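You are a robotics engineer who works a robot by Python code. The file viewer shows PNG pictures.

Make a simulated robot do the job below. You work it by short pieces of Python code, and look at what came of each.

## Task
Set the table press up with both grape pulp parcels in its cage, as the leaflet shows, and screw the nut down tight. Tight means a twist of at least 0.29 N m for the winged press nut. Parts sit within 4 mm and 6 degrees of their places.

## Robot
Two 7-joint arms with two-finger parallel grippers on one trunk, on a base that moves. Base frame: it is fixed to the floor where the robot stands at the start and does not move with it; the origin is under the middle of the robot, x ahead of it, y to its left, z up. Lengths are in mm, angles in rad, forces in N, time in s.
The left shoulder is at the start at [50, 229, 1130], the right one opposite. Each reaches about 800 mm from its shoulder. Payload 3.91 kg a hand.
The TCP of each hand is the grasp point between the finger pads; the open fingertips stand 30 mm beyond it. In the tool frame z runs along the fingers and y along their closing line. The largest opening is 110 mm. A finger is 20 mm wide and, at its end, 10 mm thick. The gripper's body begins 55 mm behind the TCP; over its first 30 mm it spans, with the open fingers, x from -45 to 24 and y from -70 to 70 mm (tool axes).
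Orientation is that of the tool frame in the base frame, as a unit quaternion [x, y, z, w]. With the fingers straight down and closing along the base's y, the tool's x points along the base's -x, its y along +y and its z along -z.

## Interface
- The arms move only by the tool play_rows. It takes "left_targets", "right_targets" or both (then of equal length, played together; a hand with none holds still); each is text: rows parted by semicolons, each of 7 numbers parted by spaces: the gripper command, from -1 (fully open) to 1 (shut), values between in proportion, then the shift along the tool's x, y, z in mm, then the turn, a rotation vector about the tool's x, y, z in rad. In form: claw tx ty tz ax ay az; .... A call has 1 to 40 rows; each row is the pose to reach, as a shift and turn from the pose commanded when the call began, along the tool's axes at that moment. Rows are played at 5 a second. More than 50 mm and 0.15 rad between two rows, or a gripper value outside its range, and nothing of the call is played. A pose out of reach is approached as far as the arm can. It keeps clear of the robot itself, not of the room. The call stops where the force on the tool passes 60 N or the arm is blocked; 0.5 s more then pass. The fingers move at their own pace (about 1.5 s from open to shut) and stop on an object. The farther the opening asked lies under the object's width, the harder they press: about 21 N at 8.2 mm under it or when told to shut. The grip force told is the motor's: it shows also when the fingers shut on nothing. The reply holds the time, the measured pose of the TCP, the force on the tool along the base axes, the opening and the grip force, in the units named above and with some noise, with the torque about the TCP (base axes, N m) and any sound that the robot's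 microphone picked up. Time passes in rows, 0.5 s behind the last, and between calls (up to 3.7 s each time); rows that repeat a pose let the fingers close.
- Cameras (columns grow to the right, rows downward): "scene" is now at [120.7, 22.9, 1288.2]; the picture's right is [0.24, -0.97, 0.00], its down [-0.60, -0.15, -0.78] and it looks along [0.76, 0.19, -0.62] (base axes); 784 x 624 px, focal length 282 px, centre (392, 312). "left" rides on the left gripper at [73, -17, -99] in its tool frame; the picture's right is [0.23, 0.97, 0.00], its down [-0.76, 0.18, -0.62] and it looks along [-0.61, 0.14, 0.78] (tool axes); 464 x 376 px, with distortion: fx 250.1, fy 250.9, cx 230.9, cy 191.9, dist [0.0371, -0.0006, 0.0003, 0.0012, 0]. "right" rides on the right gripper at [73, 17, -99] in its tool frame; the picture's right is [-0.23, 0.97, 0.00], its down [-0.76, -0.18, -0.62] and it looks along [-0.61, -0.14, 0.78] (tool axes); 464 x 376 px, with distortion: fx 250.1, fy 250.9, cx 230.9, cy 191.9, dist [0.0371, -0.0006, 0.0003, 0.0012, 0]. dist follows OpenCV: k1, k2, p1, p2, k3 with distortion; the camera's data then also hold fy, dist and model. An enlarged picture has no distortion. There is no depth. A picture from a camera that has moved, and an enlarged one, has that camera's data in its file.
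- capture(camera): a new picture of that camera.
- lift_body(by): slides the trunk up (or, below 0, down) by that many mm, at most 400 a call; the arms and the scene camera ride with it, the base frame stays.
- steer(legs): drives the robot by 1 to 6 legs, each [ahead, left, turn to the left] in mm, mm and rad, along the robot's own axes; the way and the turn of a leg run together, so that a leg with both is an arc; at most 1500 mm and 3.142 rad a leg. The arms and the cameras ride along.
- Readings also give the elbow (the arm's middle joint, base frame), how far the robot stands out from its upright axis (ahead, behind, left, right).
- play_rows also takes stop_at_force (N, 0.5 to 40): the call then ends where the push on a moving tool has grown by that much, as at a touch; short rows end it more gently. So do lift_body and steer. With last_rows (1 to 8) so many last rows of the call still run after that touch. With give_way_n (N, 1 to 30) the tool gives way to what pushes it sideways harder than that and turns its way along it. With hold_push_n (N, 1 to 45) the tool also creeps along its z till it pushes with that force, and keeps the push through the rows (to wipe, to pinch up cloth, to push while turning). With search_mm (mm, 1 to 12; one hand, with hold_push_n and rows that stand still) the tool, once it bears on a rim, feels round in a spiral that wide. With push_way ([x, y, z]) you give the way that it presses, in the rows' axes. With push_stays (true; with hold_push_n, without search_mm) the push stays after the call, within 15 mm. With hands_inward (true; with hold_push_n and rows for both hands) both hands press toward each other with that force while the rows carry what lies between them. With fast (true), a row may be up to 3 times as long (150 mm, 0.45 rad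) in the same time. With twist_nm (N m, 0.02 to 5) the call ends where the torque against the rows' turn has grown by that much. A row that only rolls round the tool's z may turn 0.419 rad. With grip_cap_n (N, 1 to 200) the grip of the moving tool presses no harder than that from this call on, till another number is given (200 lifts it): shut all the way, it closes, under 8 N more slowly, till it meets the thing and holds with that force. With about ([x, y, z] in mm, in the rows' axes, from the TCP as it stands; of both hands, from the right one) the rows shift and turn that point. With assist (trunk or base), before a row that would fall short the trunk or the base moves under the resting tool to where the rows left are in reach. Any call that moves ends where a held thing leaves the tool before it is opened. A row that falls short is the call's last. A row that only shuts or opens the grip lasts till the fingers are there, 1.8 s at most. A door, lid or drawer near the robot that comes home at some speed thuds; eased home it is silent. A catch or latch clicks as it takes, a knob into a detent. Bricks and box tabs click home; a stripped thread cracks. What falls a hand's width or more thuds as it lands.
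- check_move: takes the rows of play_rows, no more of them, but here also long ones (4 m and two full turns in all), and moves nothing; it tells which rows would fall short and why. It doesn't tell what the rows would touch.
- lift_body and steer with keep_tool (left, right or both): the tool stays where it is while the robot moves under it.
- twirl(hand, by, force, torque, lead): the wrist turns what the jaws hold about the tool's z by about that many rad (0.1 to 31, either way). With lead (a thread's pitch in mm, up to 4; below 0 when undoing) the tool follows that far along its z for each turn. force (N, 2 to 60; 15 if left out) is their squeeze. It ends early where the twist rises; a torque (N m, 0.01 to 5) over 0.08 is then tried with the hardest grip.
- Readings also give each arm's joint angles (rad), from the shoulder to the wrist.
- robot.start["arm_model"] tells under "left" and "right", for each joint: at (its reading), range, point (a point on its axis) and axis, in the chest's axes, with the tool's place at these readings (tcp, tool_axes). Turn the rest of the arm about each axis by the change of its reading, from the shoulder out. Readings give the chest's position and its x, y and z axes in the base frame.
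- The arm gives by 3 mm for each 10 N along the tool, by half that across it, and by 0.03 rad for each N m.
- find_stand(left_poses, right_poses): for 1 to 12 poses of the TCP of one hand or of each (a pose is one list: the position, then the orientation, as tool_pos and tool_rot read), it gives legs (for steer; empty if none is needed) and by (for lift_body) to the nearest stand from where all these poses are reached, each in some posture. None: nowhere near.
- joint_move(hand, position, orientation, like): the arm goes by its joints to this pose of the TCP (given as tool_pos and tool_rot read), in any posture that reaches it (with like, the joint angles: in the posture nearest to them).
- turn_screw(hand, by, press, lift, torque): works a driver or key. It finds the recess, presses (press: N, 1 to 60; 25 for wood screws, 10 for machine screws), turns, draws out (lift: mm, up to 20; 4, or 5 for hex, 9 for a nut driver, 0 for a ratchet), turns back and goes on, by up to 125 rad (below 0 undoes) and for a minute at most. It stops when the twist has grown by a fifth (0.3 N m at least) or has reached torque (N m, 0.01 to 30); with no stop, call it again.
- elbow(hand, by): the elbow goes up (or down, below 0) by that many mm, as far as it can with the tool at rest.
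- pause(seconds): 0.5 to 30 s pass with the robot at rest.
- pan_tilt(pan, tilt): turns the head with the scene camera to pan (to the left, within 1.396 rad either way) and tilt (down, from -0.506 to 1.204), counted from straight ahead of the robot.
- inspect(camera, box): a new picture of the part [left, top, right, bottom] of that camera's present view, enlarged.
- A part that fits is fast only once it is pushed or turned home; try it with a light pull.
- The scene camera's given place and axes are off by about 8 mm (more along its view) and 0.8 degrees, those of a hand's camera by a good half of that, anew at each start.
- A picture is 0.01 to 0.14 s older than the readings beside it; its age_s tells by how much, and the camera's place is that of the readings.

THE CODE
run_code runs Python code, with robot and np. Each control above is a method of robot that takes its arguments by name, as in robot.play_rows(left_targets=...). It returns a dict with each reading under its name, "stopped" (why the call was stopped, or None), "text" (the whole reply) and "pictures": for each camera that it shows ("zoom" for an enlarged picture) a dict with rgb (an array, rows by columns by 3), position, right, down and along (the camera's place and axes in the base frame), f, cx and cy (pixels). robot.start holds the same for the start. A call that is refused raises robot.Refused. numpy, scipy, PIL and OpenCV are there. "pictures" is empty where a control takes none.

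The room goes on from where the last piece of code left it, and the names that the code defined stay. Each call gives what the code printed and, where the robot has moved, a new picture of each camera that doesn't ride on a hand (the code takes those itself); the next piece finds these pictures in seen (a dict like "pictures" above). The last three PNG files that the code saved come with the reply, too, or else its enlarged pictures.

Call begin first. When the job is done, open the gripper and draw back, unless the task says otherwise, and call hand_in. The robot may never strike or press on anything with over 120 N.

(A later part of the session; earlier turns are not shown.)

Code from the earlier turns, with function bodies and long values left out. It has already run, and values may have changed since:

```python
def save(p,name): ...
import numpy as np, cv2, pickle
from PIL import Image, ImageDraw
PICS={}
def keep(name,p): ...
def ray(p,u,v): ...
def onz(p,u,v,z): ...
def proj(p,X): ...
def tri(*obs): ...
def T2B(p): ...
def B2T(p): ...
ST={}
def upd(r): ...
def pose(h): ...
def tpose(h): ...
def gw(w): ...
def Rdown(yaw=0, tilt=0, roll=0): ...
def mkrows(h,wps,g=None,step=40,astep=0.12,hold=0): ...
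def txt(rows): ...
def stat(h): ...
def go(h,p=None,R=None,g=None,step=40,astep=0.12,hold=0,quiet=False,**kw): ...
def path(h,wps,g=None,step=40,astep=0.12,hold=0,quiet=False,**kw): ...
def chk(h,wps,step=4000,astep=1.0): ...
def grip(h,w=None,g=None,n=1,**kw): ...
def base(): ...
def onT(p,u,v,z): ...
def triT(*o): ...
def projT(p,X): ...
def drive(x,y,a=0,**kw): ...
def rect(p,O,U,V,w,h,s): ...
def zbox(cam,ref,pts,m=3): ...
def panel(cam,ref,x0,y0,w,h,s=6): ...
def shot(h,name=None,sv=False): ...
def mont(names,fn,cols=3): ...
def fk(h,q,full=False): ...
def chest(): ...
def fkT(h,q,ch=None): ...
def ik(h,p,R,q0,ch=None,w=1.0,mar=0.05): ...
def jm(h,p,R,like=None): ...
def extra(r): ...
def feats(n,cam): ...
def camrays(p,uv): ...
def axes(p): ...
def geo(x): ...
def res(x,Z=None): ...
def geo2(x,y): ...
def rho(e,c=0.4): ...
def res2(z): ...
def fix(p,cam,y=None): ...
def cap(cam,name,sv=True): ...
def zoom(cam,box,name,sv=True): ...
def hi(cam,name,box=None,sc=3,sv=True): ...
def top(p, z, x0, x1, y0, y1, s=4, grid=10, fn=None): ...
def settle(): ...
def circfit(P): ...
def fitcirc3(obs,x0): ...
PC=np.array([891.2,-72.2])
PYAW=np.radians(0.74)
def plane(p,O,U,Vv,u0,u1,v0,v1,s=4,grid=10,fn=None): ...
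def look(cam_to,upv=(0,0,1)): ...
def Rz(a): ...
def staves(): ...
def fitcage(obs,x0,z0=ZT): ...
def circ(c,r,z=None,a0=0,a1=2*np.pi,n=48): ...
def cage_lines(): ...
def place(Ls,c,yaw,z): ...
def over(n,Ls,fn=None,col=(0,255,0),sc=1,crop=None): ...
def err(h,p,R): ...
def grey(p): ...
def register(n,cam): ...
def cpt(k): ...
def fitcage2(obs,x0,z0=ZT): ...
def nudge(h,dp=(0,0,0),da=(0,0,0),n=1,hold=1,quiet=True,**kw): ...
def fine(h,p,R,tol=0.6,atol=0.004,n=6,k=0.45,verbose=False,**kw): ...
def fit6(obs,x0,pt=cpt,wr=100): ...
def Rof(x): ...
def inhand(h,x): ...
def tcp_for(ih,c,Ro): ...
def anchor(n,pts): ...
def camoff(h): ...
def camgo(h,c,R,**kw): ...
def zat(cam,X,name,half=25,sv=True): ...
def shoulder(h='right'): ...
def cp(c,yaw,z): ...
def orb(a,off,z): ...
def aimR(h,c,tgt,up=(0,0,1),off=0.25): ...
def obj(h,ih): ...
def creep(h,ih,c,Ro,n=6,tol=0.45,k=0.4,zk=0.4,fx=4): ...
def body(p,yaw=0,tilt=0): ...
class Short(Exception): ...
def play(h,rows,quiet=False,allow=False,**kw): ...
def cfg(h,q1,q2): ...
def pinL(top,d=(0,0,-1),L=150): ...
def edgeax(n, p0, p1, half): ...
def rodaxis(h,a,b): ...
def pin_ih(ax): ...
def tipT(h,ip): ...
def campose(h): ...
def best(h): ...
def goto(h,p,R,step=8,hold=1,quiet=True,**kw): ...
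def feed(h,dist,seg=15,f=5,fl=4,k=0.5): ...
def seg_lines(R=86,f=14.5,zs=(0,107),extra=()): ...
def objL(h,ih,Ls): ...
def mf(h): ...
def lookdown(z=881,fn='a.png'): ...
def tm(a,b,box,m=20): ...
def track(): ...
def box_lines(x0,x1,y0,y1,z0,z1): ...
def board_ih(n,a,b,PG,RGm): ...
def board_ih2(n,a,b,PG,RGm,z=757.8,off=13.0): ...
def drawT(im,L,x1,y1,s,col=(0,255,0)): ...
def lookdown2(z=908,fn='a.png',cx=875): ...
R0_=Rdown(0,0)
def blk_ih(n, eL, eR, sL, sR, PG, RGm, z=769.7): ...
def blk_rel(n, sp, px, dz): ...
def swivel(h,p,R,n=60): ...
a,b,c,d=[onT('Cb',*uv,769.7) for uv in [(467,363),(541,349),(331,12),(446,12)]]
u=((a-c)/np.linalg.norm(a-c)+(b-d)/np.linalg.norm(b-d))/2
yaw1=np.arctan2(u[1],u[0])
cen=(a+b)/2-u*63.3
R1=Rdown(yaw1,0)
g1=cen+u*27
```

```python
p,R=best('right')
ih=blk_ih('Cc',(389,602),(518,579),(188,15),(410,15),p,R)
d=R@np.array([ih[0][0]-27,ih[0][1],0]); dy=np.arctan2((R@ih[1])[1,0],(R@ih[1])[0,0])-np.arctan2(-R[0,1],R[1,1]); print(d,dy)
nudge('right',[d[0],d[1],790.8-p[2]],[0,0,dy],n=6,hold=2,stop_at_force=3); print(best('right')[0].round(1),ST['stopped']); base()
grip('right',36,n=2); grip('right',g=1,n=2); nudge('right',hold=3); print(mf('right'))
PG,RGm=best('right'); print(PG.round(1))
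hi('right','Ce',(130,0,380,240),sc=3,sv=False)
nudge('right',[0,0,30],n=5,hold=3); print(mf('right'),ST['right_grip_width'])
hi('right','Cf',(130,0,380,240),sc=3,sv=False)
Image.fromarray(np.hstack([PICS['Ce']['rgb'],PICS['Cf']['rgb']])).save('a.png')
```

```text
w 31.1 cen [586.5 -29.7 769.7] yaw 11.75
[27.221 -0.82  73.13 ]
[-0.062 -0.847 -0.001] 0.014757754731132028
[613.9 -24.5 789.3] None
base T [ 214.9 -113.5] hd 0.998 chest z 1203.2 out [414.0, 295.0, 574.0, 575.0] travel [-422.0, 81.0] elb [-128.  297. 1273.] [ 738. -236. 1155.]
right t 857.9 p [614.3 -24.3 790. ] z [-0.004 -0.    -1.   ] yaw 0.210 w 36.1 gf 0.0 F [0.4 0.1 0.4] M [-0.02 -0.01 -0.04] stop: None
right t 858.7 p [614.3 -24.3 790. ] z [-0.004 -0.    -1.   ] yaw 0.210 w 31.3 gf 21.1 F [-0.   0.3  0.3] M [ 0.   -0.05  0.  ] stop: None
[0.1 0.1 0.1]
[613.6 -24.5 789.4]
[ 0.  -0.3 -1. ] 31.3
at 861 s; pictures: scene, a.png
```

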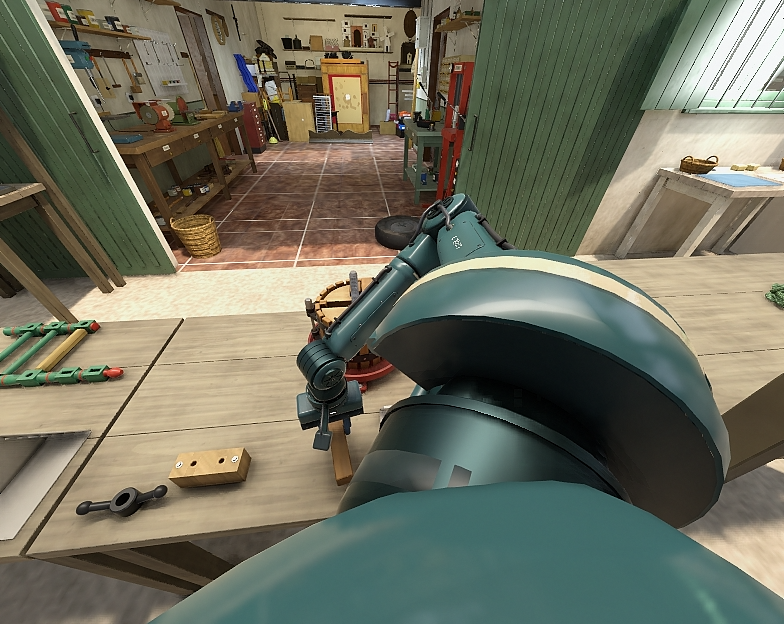

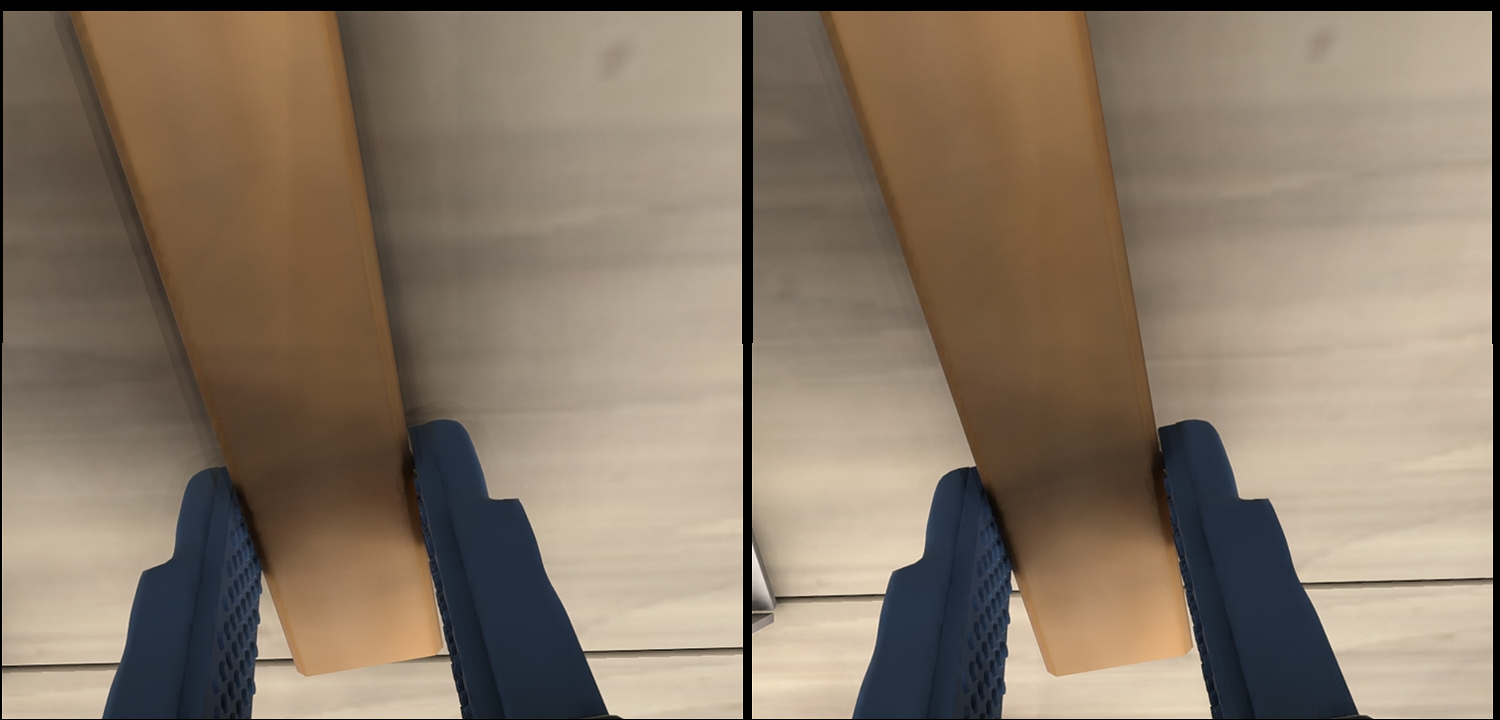

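```python
nudge('right',[0,0,-26],n=5,hold=1); nudge('right',[0,0,-5],n=5,hold=1,stop_at_force=2); nudge('right',hold=3); print(best('right')[0].round(1),mf('right'))
grip('right',37,n=3)
nudge('right',[0,0,792.3-best('right')[0][2]],n=2,hold=2)
grip('right',g=1,n=2); nudge('right',hold=3); print(mf('right'))
PG,RGm=best('right'); print(PG.round(1))
hi('right','Ce',(130,0,380,240),sc=3,sv=False)
nudge('right',[0,0,30],n=5,hold=3); print(mf('right'),ST['right_grip_width'])
hi('right','Cf',(130,0,380,240),sc=3,sv=False)
Image.fromarray(np.hstack([PICS['Ce']['rgb'],PICS['Cf']['rgb']])).save('a.png')
```

```text
right t 864.4 p [613.6 -24.  788.9] z [-0.004 -0.    -1.   ] yaw 0.210 w 31.3 gf 21.3 F [ 0.6 -0.3  0.2] M [-0.03  0.06  0.02] stop: stopped in row 6 (right hand): the force on the tool changed by as much as was asked; the commanded pose now lies on the row's line, as far along as the tool got
  >> stopped in row 6 (right hand): the force on the tool changed by as much as was asked; the commanded pose now lies on the row's line, as far along as the tool got
[612.4 -25.  789. ] [ 0.1 -0.3 -0.2]
right t 866.2 p [613.4 -24.2 788.9] z [-0.004 -0.    -1.   ] yaw 0.210 w 37.3 gf 0.0 F [ 0.8  0.3 -0.2] M [0.02 0.03 0.  ] stop: None
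right t 868.1 p [612.2 -26.2 793.1] z [-0.004 -0.    -1.   ] yaw 0.210 w 31.4 gf 20.9 F [-0.7 -0.2 -0.6] M [-0.01  0.01 -0.02] stop: None
[0.2 0.4 0.2]
[612.  -25.4 791.9]
[ 0.2 -0.3 -1. ] 31.4
at 871 s; pictures: scene, a.png
```

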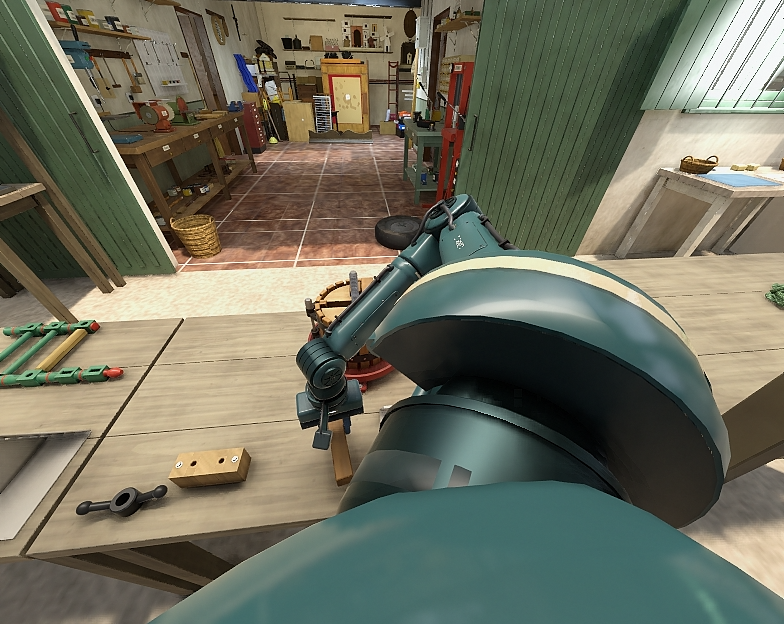

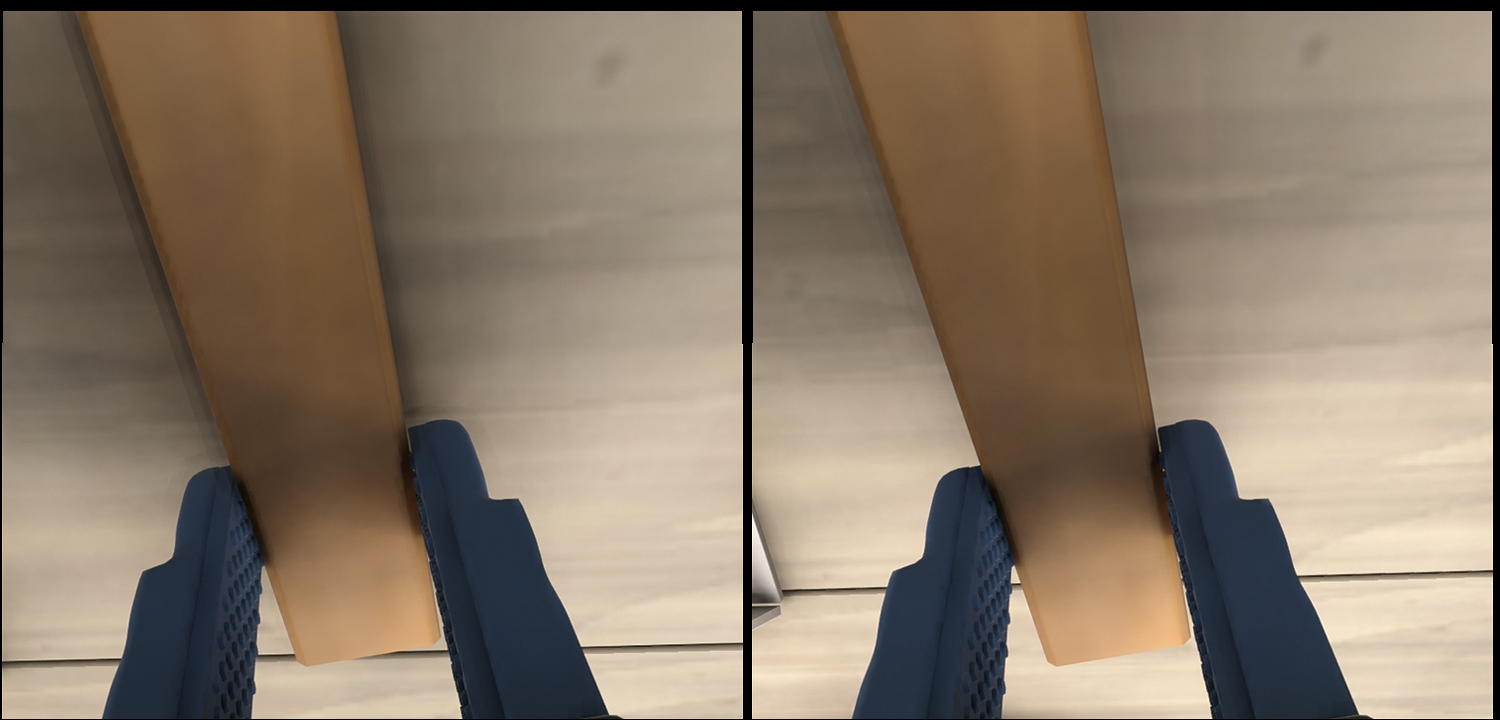

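```python
IHB=blk_ih('Ce',(296,659),(440,637),(78,15),(336,15),PG,RGm)
DZ=769.7-B2T(PICS['Ce']['position'])[2]; PX=[(386,659),(530,637),(168,15),(426,15)]
cB=np.r_[PC,909.5]+Rz(PYAW)@[0,34,0]
pT,RTt=tcp_for(IHB,cB,Rz(PYAW)); print(pT,RTt.round(3))
path('right',[([620,0,900],R1),([660,10,1020],R1)],step=25,quiet=True); base()
go('right',[pT[0],-10,1015],RTt,step=30,hold=2); base(); print(ST['right_joint angles'])
goto('right',pT+[0,0,28],RTt,step=6,hold=2,stop_at_force=3)
hi('right','Cg',(100,0,440,250),sc=3)
hi('scene','S1',(300,235,410,335),sc=6)
```

```text
w 31.5 cen [585.1 -31.  769.7] yaw 11.88
[27.3    0.096 52.519]
[918.253 -37.948 961.918] [[-1.    -0.015 -0.004]
 [-0.015  1.     0.001]
 [ 0.004  0.001 -1.   ]]
base T [ 214.9 -113.5] hd 0.998 chest z 1204.1 out [414.0, 295.0, 574.0, 589.0] travel [-421.0, 82.0] elb [-127.  296. 1274.] [ 734. -279. 1218.]
right t 875.5 p [ 920.2  -11.5 1015.3] z [ 0.  0. -1.] yaw 0.011 w 31.4 gf 20.9 F [ 0.9 -0.3 -0.7] M [-0.03 -0.03  0.01] stop: None
base T [ 214.9 -113.5] hd 0.998 chest z 1204.3 out [529.0, 295.0, 574.0, 589.0] travel [-421.0, 82.0] elb [-130.  296. 1274.] [ 738. -251. 1216.]
[1.726, 1.237, -1.785, 1.237, 1.641, -1.522, 0.979]
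  goto right [917.2 -37.5 989.6] err [ 1.1 -0.4  0.3] [0.001 0.004 0.004] F [ 0.2 -0.5 -0.2]
at 878 s; pictures: scene, Cg.png, S1.png
```

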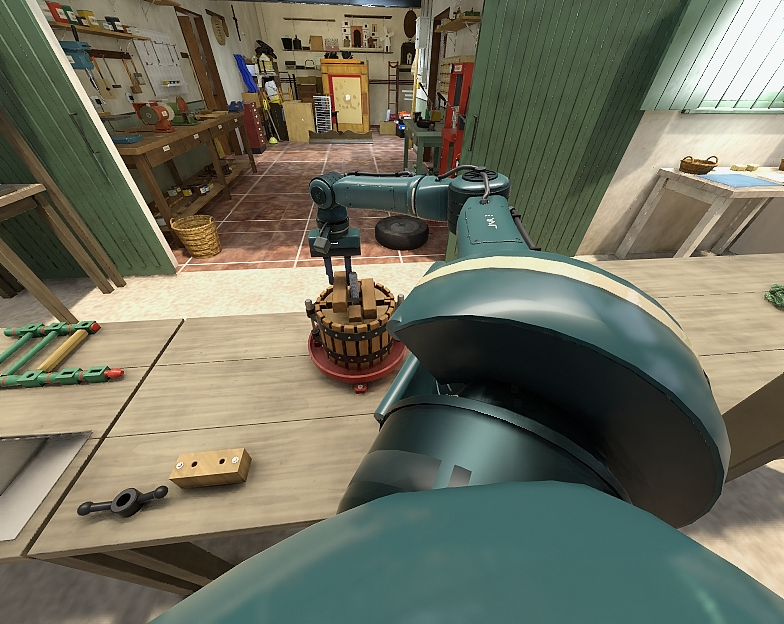

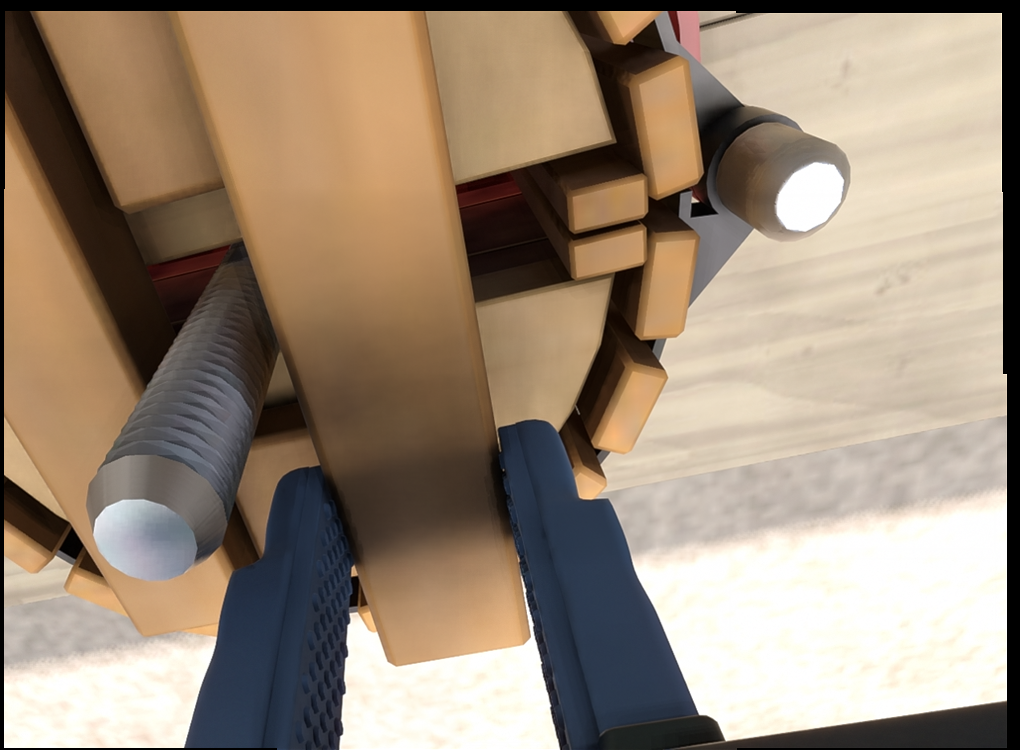

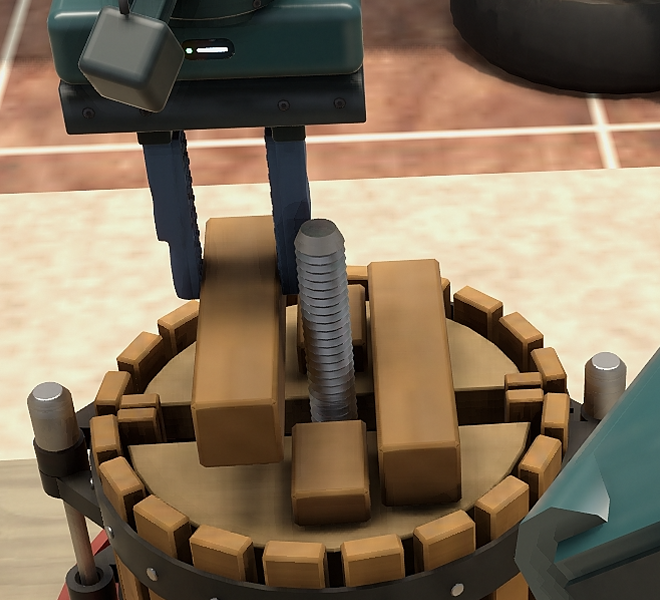

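```python
rel=blk_rel('Cg',(145,539),PX,DZ)
d=np.clip(Rz(PYAW)@np.array([-rel[0],34.2-rel[1],0]),-1.5,1.5)*0.6; print(d)
nudge('right',d,hold=1)
feed('right',21,seg=7,f=3)
hi('right','Ch',(70,0,410,270),sc=3)
hi('scene','S1',(300,235,410,335),sc=6)
```

```text
S [ 890.2  -73.2 1001. ] rel [ 0.  34.7] yaw -0.31 w 31.7 top z 969.3
[-0.019 -0.317  0.   ]
7 [917.  -37.2 983.7] [-0.1 -0.2 -1.3] [-0.05 -0.04  0.  ]
14 [917.8 -37.3 975.8] [-0.  -0.2 -0.7] [-0.03 -0.05  0.05]
21 [917.5 -38.8 969.3] [ 0.5  0.2 -0.9] [-0.   -0.01  0.02]
at 882 s; pictures: scene, Ch.png, S1.png
```

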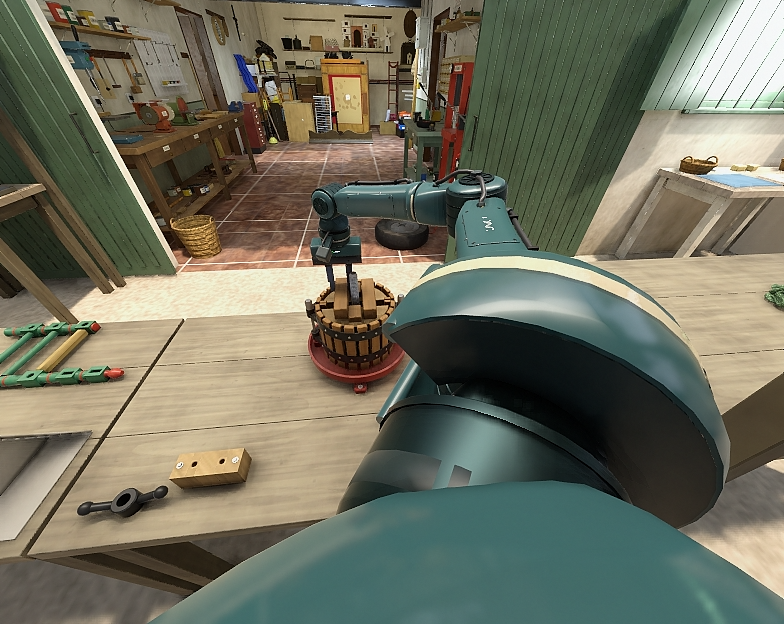

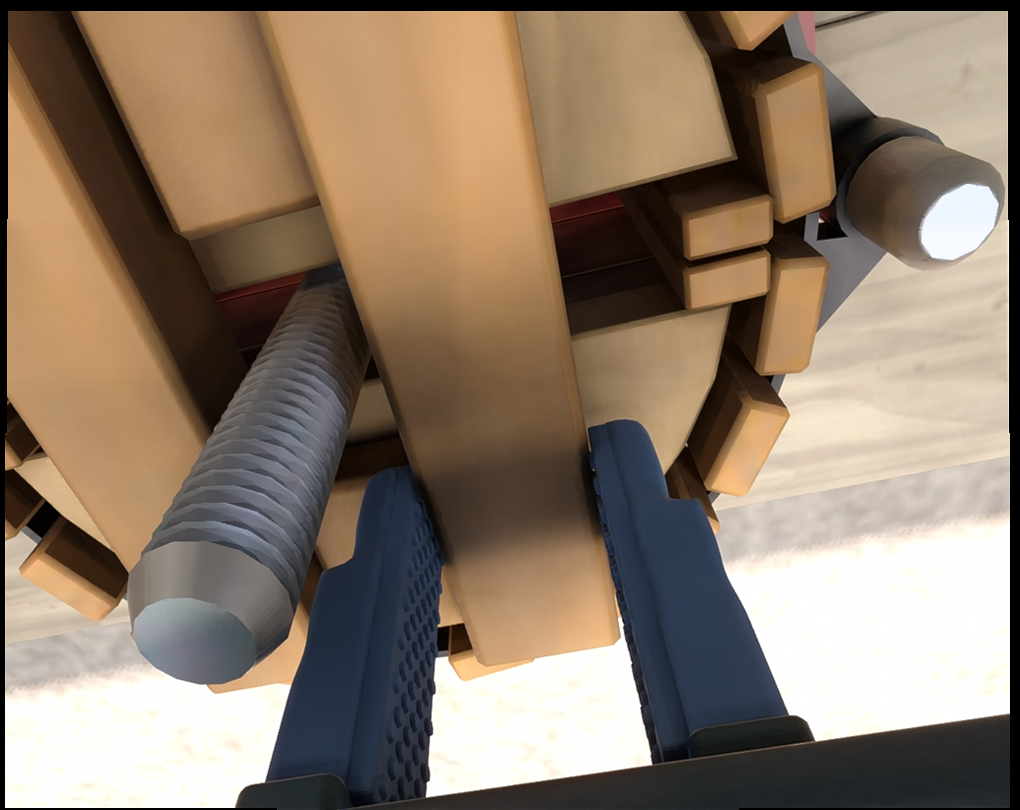

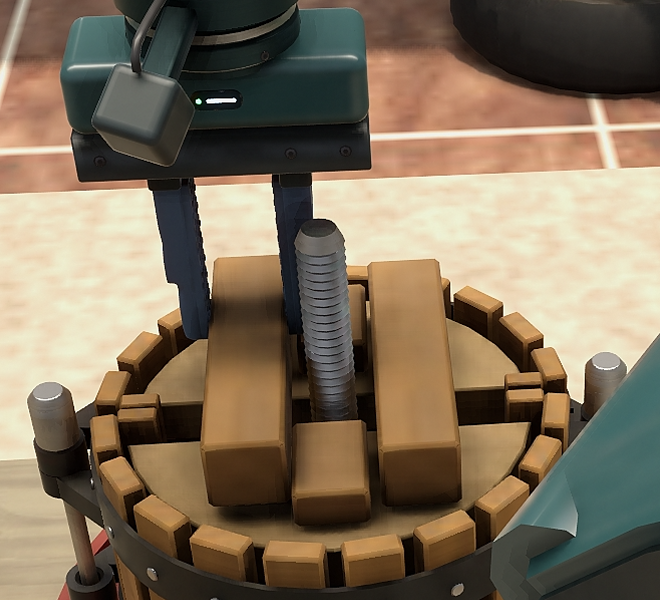

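```python
PX2=[(u+90,v) for u,v in PX]
rel=blk_rel('Ch',(194,641),PX2,DZ)
d=np.clip(Rz(PYAW)@np.array([-rel[0],34.0-rel[1],0]),-1.5,1.5)*0.6; print(d)
nudge('right',d,[0,0,0.003],hold=2)
r=nudge('right',[0,0,-10],n=10,hold=1,stop_at_force=2.5); nudge('right',hold=3); print(best('right')[0].round(1),mf('right'))
hi('right','Ch',(70,0,410,270),sc=3)
hi('scene','S1',(300,235,410,335),sc=6)
```

```text
S [ 891.3  -74.2 1001. ] rel [-0.5 34.8] yaw -0.34 w 31.7 top z 949.6
[ 0.288 -0.462  0.   ]
right t 884.8 p [919.4 -38.9 963.2] z [-0.008  0.001 -1.   ] yaw 0.019 w 31.4 gf 21.2 F [-0.5  0.2  0.8] M [-0.   -0.07  0.  ] stop: stopped in row 10 (right hand): the force on the tool changed by as much as was asked; the commanded pose now lies on the row's line, as far along as the tool got
  >> stopped in row 10 (right hand): the force on the tool changed by as much as was asked; the commanded pose now lies on the row's line, as far along as the tool got
[918.5 -38.4 963. ] [-0.1 -0.3  0. ]
at 886 s; pictures: scene, Ch.png, S1.png
```

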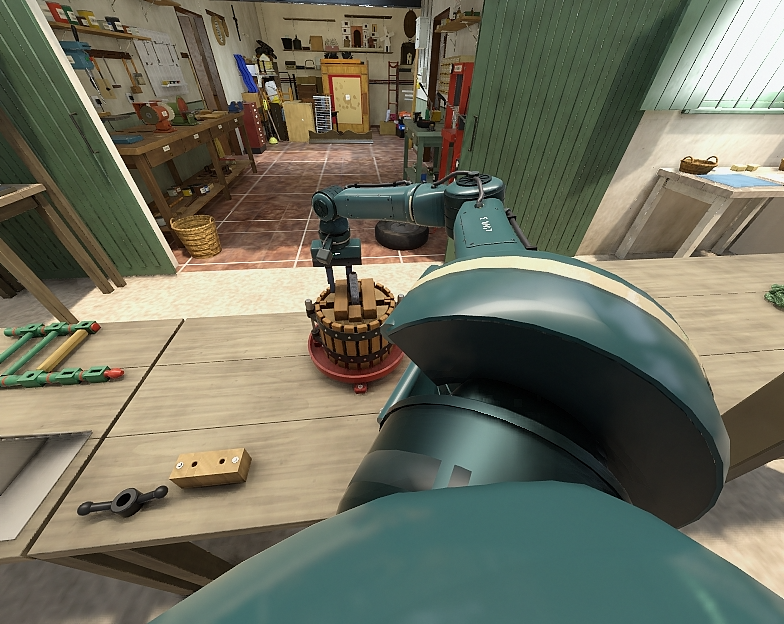

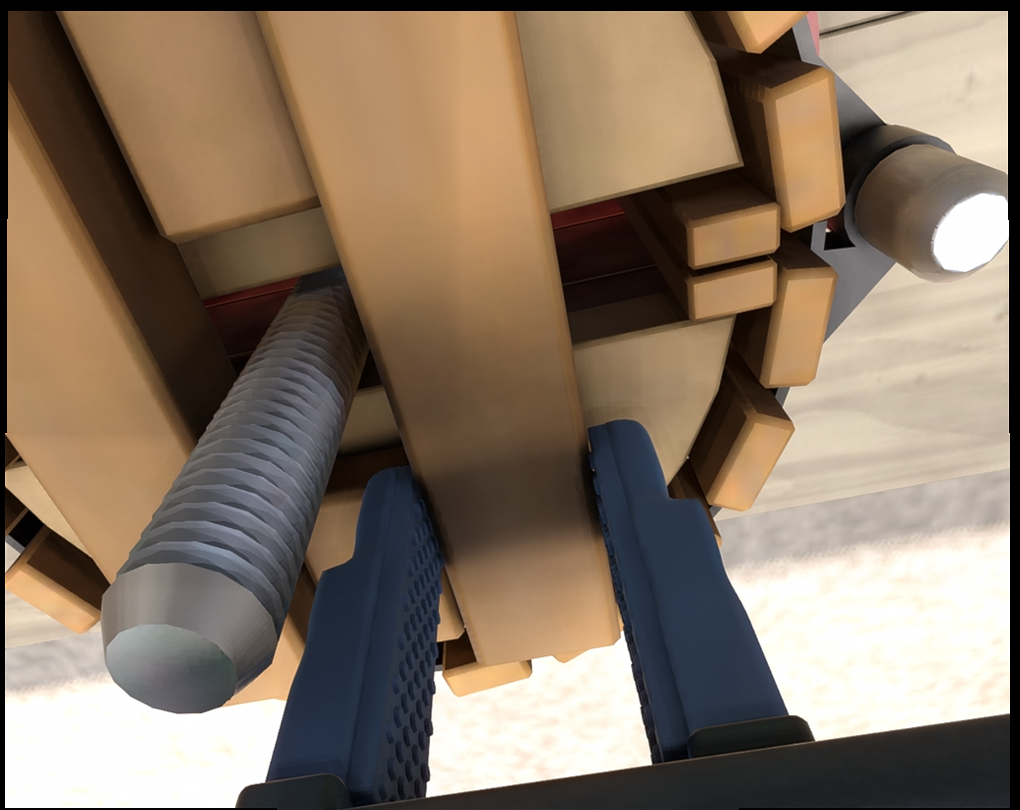

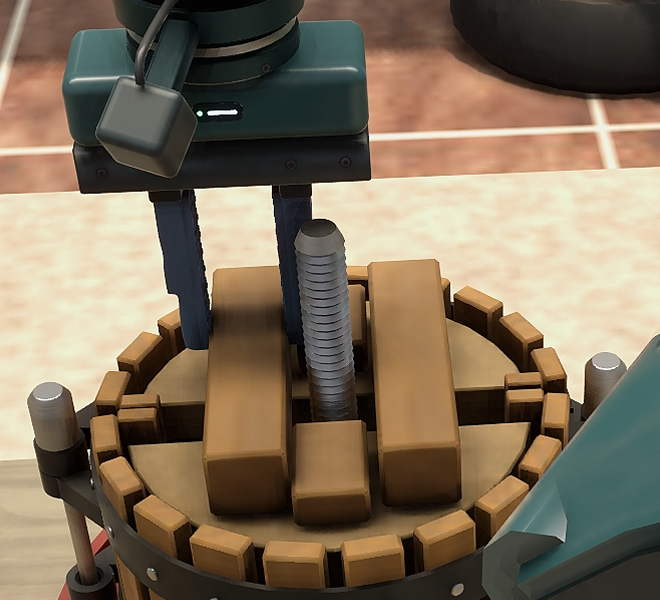

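```python
rel=blk_rel('Ch',(171,669),PX2,DZ)
grip('right',36,n=2); grip('right',41,n=2)
nudge('right',[0,0,25],n=5,hold=1,stop_at_force=4)
go('right',[918,-40,1060],RTt,quiet=True)
lookdown2(942,cx=865); base()
```

```text
S [ 890.7  -73.  1001. ] rel [ 0.2 34.3] yaw 0.22 w 31.5 top z 943.2
right t 886.4 p [918.6 -39.1 963.2] z [-0.008  0.001 -1.   ] yaw 0.019 w 36.5 gf 0.1 F [ 0.1 -0.5 -0.1] M [ 0.01  0.01 -0.04] stop: None
right t 887.2 p [918.6 -39.1 963.1] z [-0.008  0.001 -1.   ] yaw 0.019 w 41.1 gf 0.2 F [ 0.   0.  -0.4] M [ 0.02 -0.04  0.01] stop: None
base T [ 214.9 -113.5] hd 0.998 chest z 1206.6 out [500.0, 295.0, 575.0, 651.0] travel [-424.0, 79.0] elb [-128.  297. 1275.] [ 739. -246. 1244.]
at 891 s; pictures: scene, a.png
```

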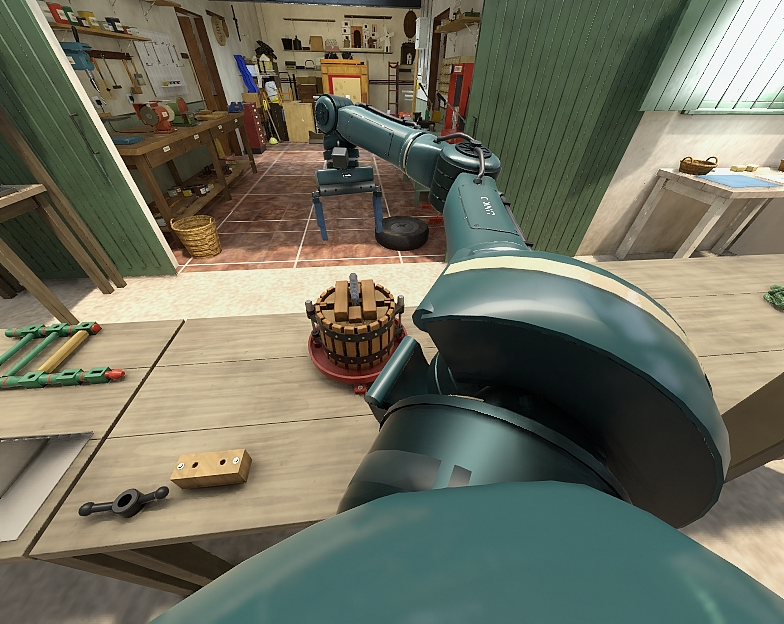

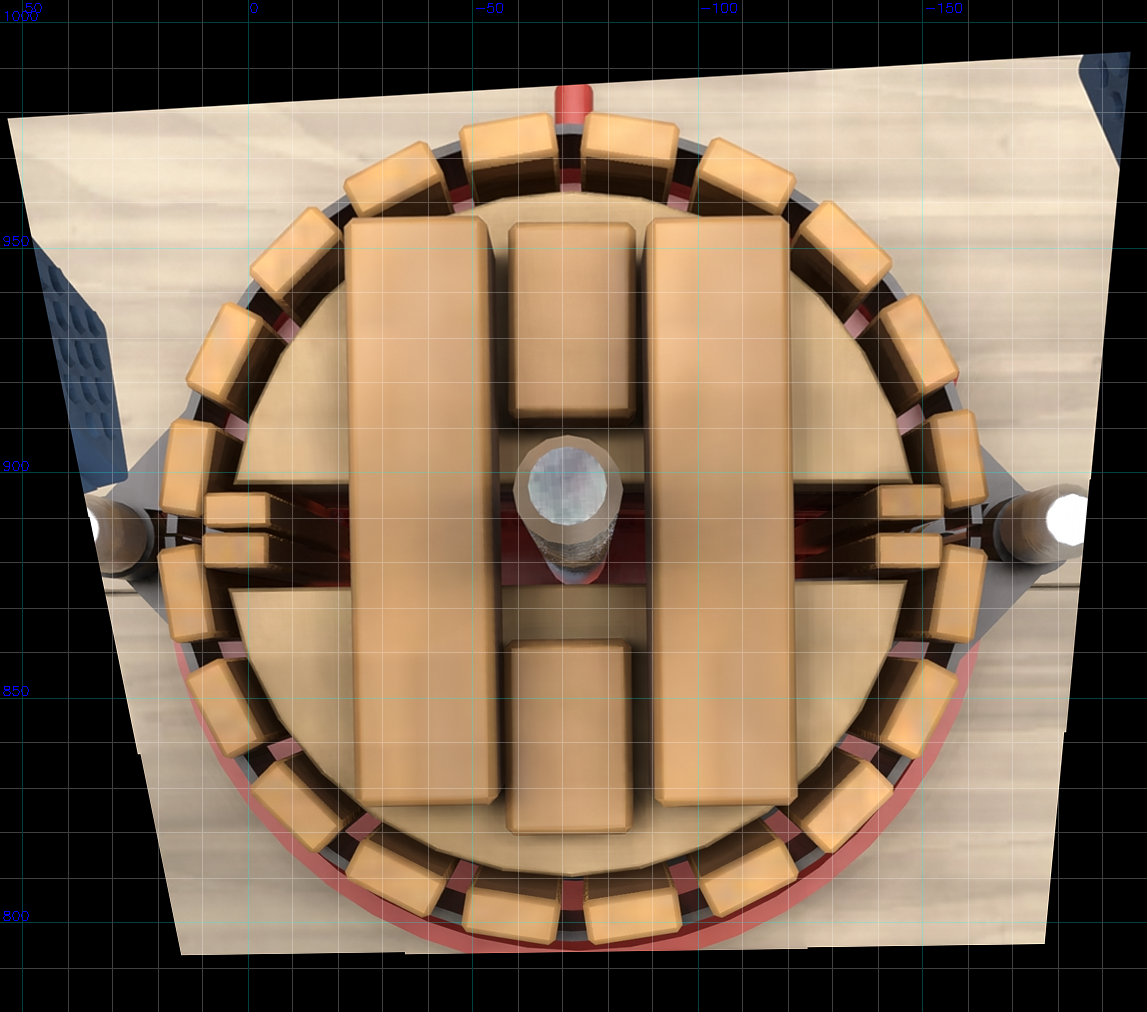

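```python
RP=Rdown(-0.55,0.22)
path('right',[([900,-100,1100],R0_),([920,-270,1050],Rdown(-0.2,0.1))],g=gw(62),quiet=True); base(); print(ST['right_joint angles'])
r=upd(robot.elbow(hand='right',by=120)); base(); print(ST['right_joint angles'])
r=upd(robot.lift_body(by=-45)); base(); stat('right')
chk('right',[([930,-420,950],RP),([920,-508,860],RP),([926,-511,785],RP)])
```

```text
base T [ 214.9 -113.6] hd 0.998 chest z 1204.6 out [415.0, 295.0, 574.0, 719.0] travel [-424.0, 79.0] elb [-132.  295. 1274.] [ 653. -413. 1170.]
[2.028, 1.876, -1.74, 1.492, 1.346, -1.756, 0.789]
base T [ 214.9 -113.5] hd 0.998 chest z 1207.8 out [414.0, 295.0, 575.0, 719.0] travel [-424.0, 79.0] elb [-129.  295. 1275.] [ 650. -419. 1201.]
[1.66, 1.869, -1.52, 1.494, 1.466, -1.641, 0.819]
base T [ 214.9 -113.5] hd 0.998 chest z 1165.9 out [414.0, 295.0, 575.0, 719.0] travel [-382.0, 121.0] elb [-131.  300. 1235.] [ 646. -419. 1160.]
right t 896.4 p [ 920.3 -266.5 1008.1] z [ 0.092 -0.019 -0.996] yaw -0.207 w 62.1 gf 0.1 F [ 0.5  0.3 -0.6] M [-0.01 -0.01  0.  ] stop: None
every row is in reach
at 896 s; pictures: scene
```

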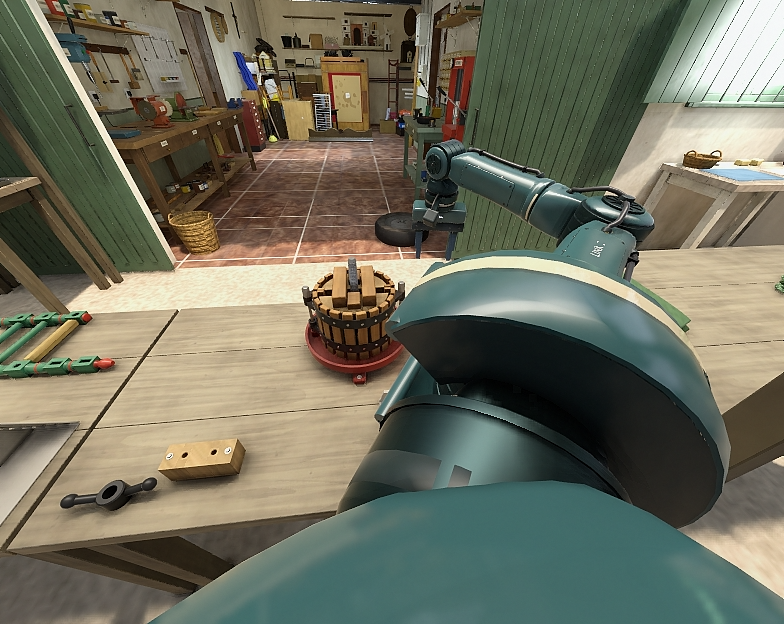

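```python
r=upd(robot.elbow(hand='right',by=100)); base(); print(ST['right_joint angles'], r['text'][:200])
go('right',[930,-380,970],Rdown(-0.4,0.2),quiet=True); base(); print(ST['right_joint angles'])
e=B2T(ST['right_elbow'])
if e[0]>570 and e[2]>1120:
    go('right',[925,-470,900],RP,hold=2); base(); print(ST['right_joint angles'])
hi('right','Pa',(100,0,380,240),sc=3)
```

```text
base T [ 214.9 -113.5] hd 0.998 chest z 1161.4 out [414.0, 295.0, 574.0, 719.0] travel [-382.0, 121.0] elb [-127.  296. 1226.] [ 645. -405. 1252.]
[0.695, 1.988, -0.991, 1.491, 1.847, -1.29, 0.785] t: 898.4
left_tool_pos: [61.2, 391.7, 1160.9]
left_tool_rot: [0.714, -0.7, 0.001, -0.001]
left_ft_force: [0.0, 0.8, 0.9]
left_torque: [0.0, 0.0, 0.02]
left_grip_width: 109.9
left_finger_force: 0.0
lef
base T [ 214.9 -113.5] hd 0.998 chest z 1161.4 out [414.0, 295.0, 574.0, 780.0] travel [-382.0, 121.0] elb [-127.  296. 1226.] [ 618. -425. 1259.]
[0.778, 2.084, -1.339, 1.408, 1.894, -1.019, 0.733]
right t 900.9 p [ 924.3 -470.4  901.6] z [ 0.179 -0.115 -0.977] yaw -0.557 w 62.1 gf 0.0 F [-0.7  0.1  0.4] M [ 0.03 -0.03  0.04] stop: None
base T [ 214.9 -113.5] hd 0.998 chest z 1161.4 out [414.0, 295.0, 574.0, 821.0] travel [-382.0, 121.0] elb [-127.  296. 1226.] [ 629. -428. 1231.]
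[0.89, 2.014, -1.693, 1.197, 2.03, -0.853, 0.635]
at 901 s; pictures: scene, Pa.png
```

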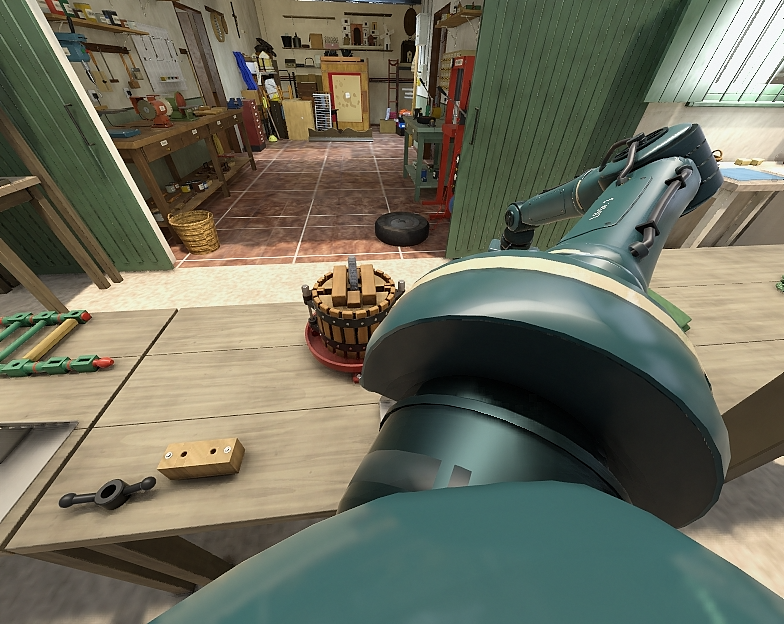

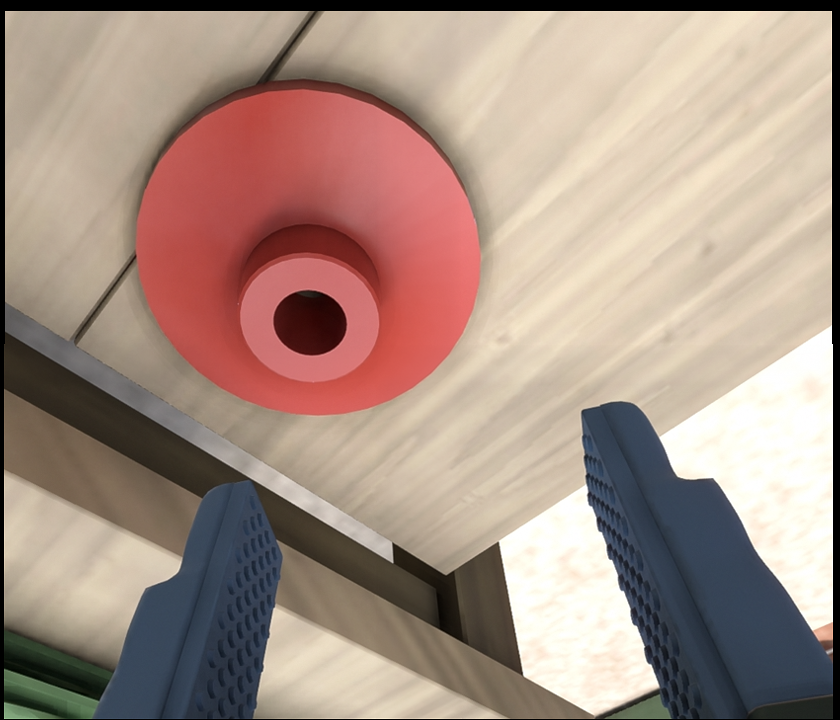

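```python
X,e=triT(('Pa',310,322.5),('B2a',349,718.5)); print(X,e)
def fitc(n,pts,z):
    P=np.array([onT(n,u,v,z)[:2] for u,v in pts]); A=np.c_[2*P,np.ones(len(P))]; s=np.linalg.lstsq(A,(P**2).sum(1),rcond=None)[0]
    r=np.sqrt(s[2]+s[0]**2+s[1]**2); return s[:2].round(1),round(r,1),np.abs(np.linalg.norm(P-s[:2],axis=1)-r).max().round(2)
print('hole',fitc('Pa',[(273,322),(347,322),(310,290),(312,355)],X[2]))
print('boss',fitc('Pa',[(240,315),(379,320),(308,257),(312,382)],X[2]))
for z in (745,748,751): print('disc',z,fitc('Pa',[(137,250),(480,255),(305,89),(320,415)],z), fitc('B2a',[(171,638),(524,645),(345,515),(352,771)],z))
for z in (750,753,756,759): print('foot',z,onT('Pa',308,224,z).round(1),np.linalg.norm(onT('Pa',308,224,z)[:2]-X[:2]).round(1),np.linalg.norm(onT('B2a',349,624,z)[:2]-X[:2]).round(1))
```

```text
[ 928.663 -511.143  773.271] [0.1, 0.1]
hole (array([ 928.9, -511.3]), np.float64(11.2), np.float64(0.06))
boss (array([ 929. , -511.4]), np.float64(21.3), np.float64(0.14))
disc 745 (array([ 930. , -512.6]), np.float64(55.9), np.float64(0.15)) (array([ 931.7, -512.2]), np.float64(55.6), np.float64(0.09))
disc 748 (array([ 929. , -511.3]), np.float64(55.2), np.float64(0.15)) (array([ 928.9, -511.3]), np.float64(54.9), np.float64(0.08))
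disc 751 (array([ 928., -510.]), np.float64(54.5), np.float64(0.15)) (array([ 926.2, -510.4]), np.float64(54.2), np.float64(0.08))
foot 750 [ 915.5 -497.2  750. ] 19.2 16.6
foot 753 [ 914.6 -496.   753. ] 20.7 19.3
foot 756 [ 913.7 -494.8  756. ] 22.1 22.0
foot 759 [ 912.8 -493.7  759. ] 23.6 24.7
at 901 s; pictures: none, as the robot has not moved
```

```python
PLc=np.array([928.9,-511.3]); gp=np.r_[PLc,760.5]-RP[:,2]*27; print(gp)
gp[2]=760.5+29.5
go('right',gp+[0,0,45],RP,step=20,hold=2,stop_at_force=5)
goto('right',gp+[0,0,20],RP,step=8,hold=2,stop_at_force=4); base()
hi('right','Pb',(100,20,380,260),sc=3)
```

```text
[ 923.877 -508.22   786.849]
right t 904.5 p [ 924.  -506.8  834.4] z [ 0.189 -0.116 -0.975] yaw -0.547 w 62.1 gf 0.0 F [0.  0.2 0.1] M [0.02 0.02 0.  ] stop: None
  goto right [ 923.7 -509.5  808. ] err [0.1 1.2 2. ] [ 0.002  0.003 -0.003] F [ 0.1  0.8 -0.3]
base T [ 214.9 -113.5] hd 0.998 chest z 1161.4 out [414.0, 295.0, 574.0, 842.0] travel [-382.0, 121.0] elb [-127.  296. 1226.] [ 656. -411. 1172.]
at 906 s; pictures: scene, Pb.png
```

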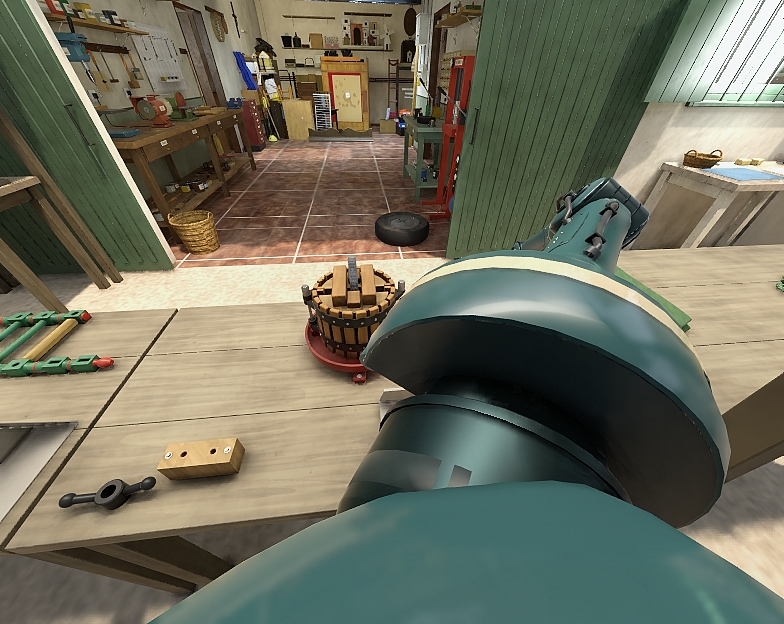

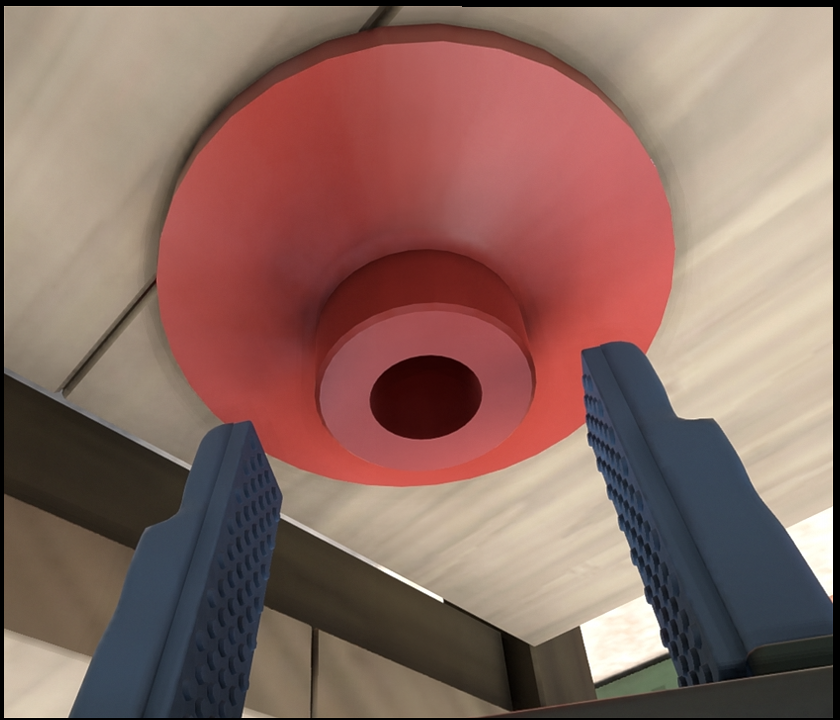

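```python
c,rr,_=fitc('Pb',[(370,400),(482,395),(430,355),(422,439)],773.4); print(c,rr)
p,R=best('right'); tgt=np.r_[c,760.5]-R[:,2]*27; tgt[2]=790; d=tgt-p; print(d)
nudge('right',d,n=6,hold=2,stop_at_force=3); print(best('right')[0].round(1),ST['stopped'])
grip('right',48,n=2); grip('right',g=1,n=2); nudge('right',hold=3); print(mf('right'))
PG,RGm=best('right'); print(PG.round(1))
hi('right','Pc',(100,20,380,260),sc=3,sv=False)
nudge('right',[0,0,30],n=5,hold=3); print(mf('right'),ST['right_grip_width'])
hi('right','Pd',(100,20,380,260),sc=3,sv=False)
Image.fromarray(np.hstack([PICS['Pc']['rgb'],PICS['Pd']['rgb']])).save('a.png')
```

```text
[ 928.6 -510.2] 11.1
[ -0.244   2.393 -18.011]
[ 922.6 -507.8  791.3] None
right t 908.6 p [ 923.1 -508.2  791.9] z [ 0.189 -0.116 -0.975] yaw -0.547 w 48.1 gf 0.1 F [ 0.1 -0.4  0.5] M [-0.02  0.01  0.01] stop: None
right t 909.6 p [ 923.3 -508.   792. ] z [ 0.183 -0.112 -0.977] yaw -0.549 w 43.8 gf 20.6 F [ 0.9 -1.1  0.3] M [ 0.04  0.06 -0.04] stop: None
[ 0.6 -0.4 -0.2]
[ 922.8 -507.5  791.2]
[ 0.2  0.1 -8.8] 43.8
at 912 s; pictures: scene, a.png
```

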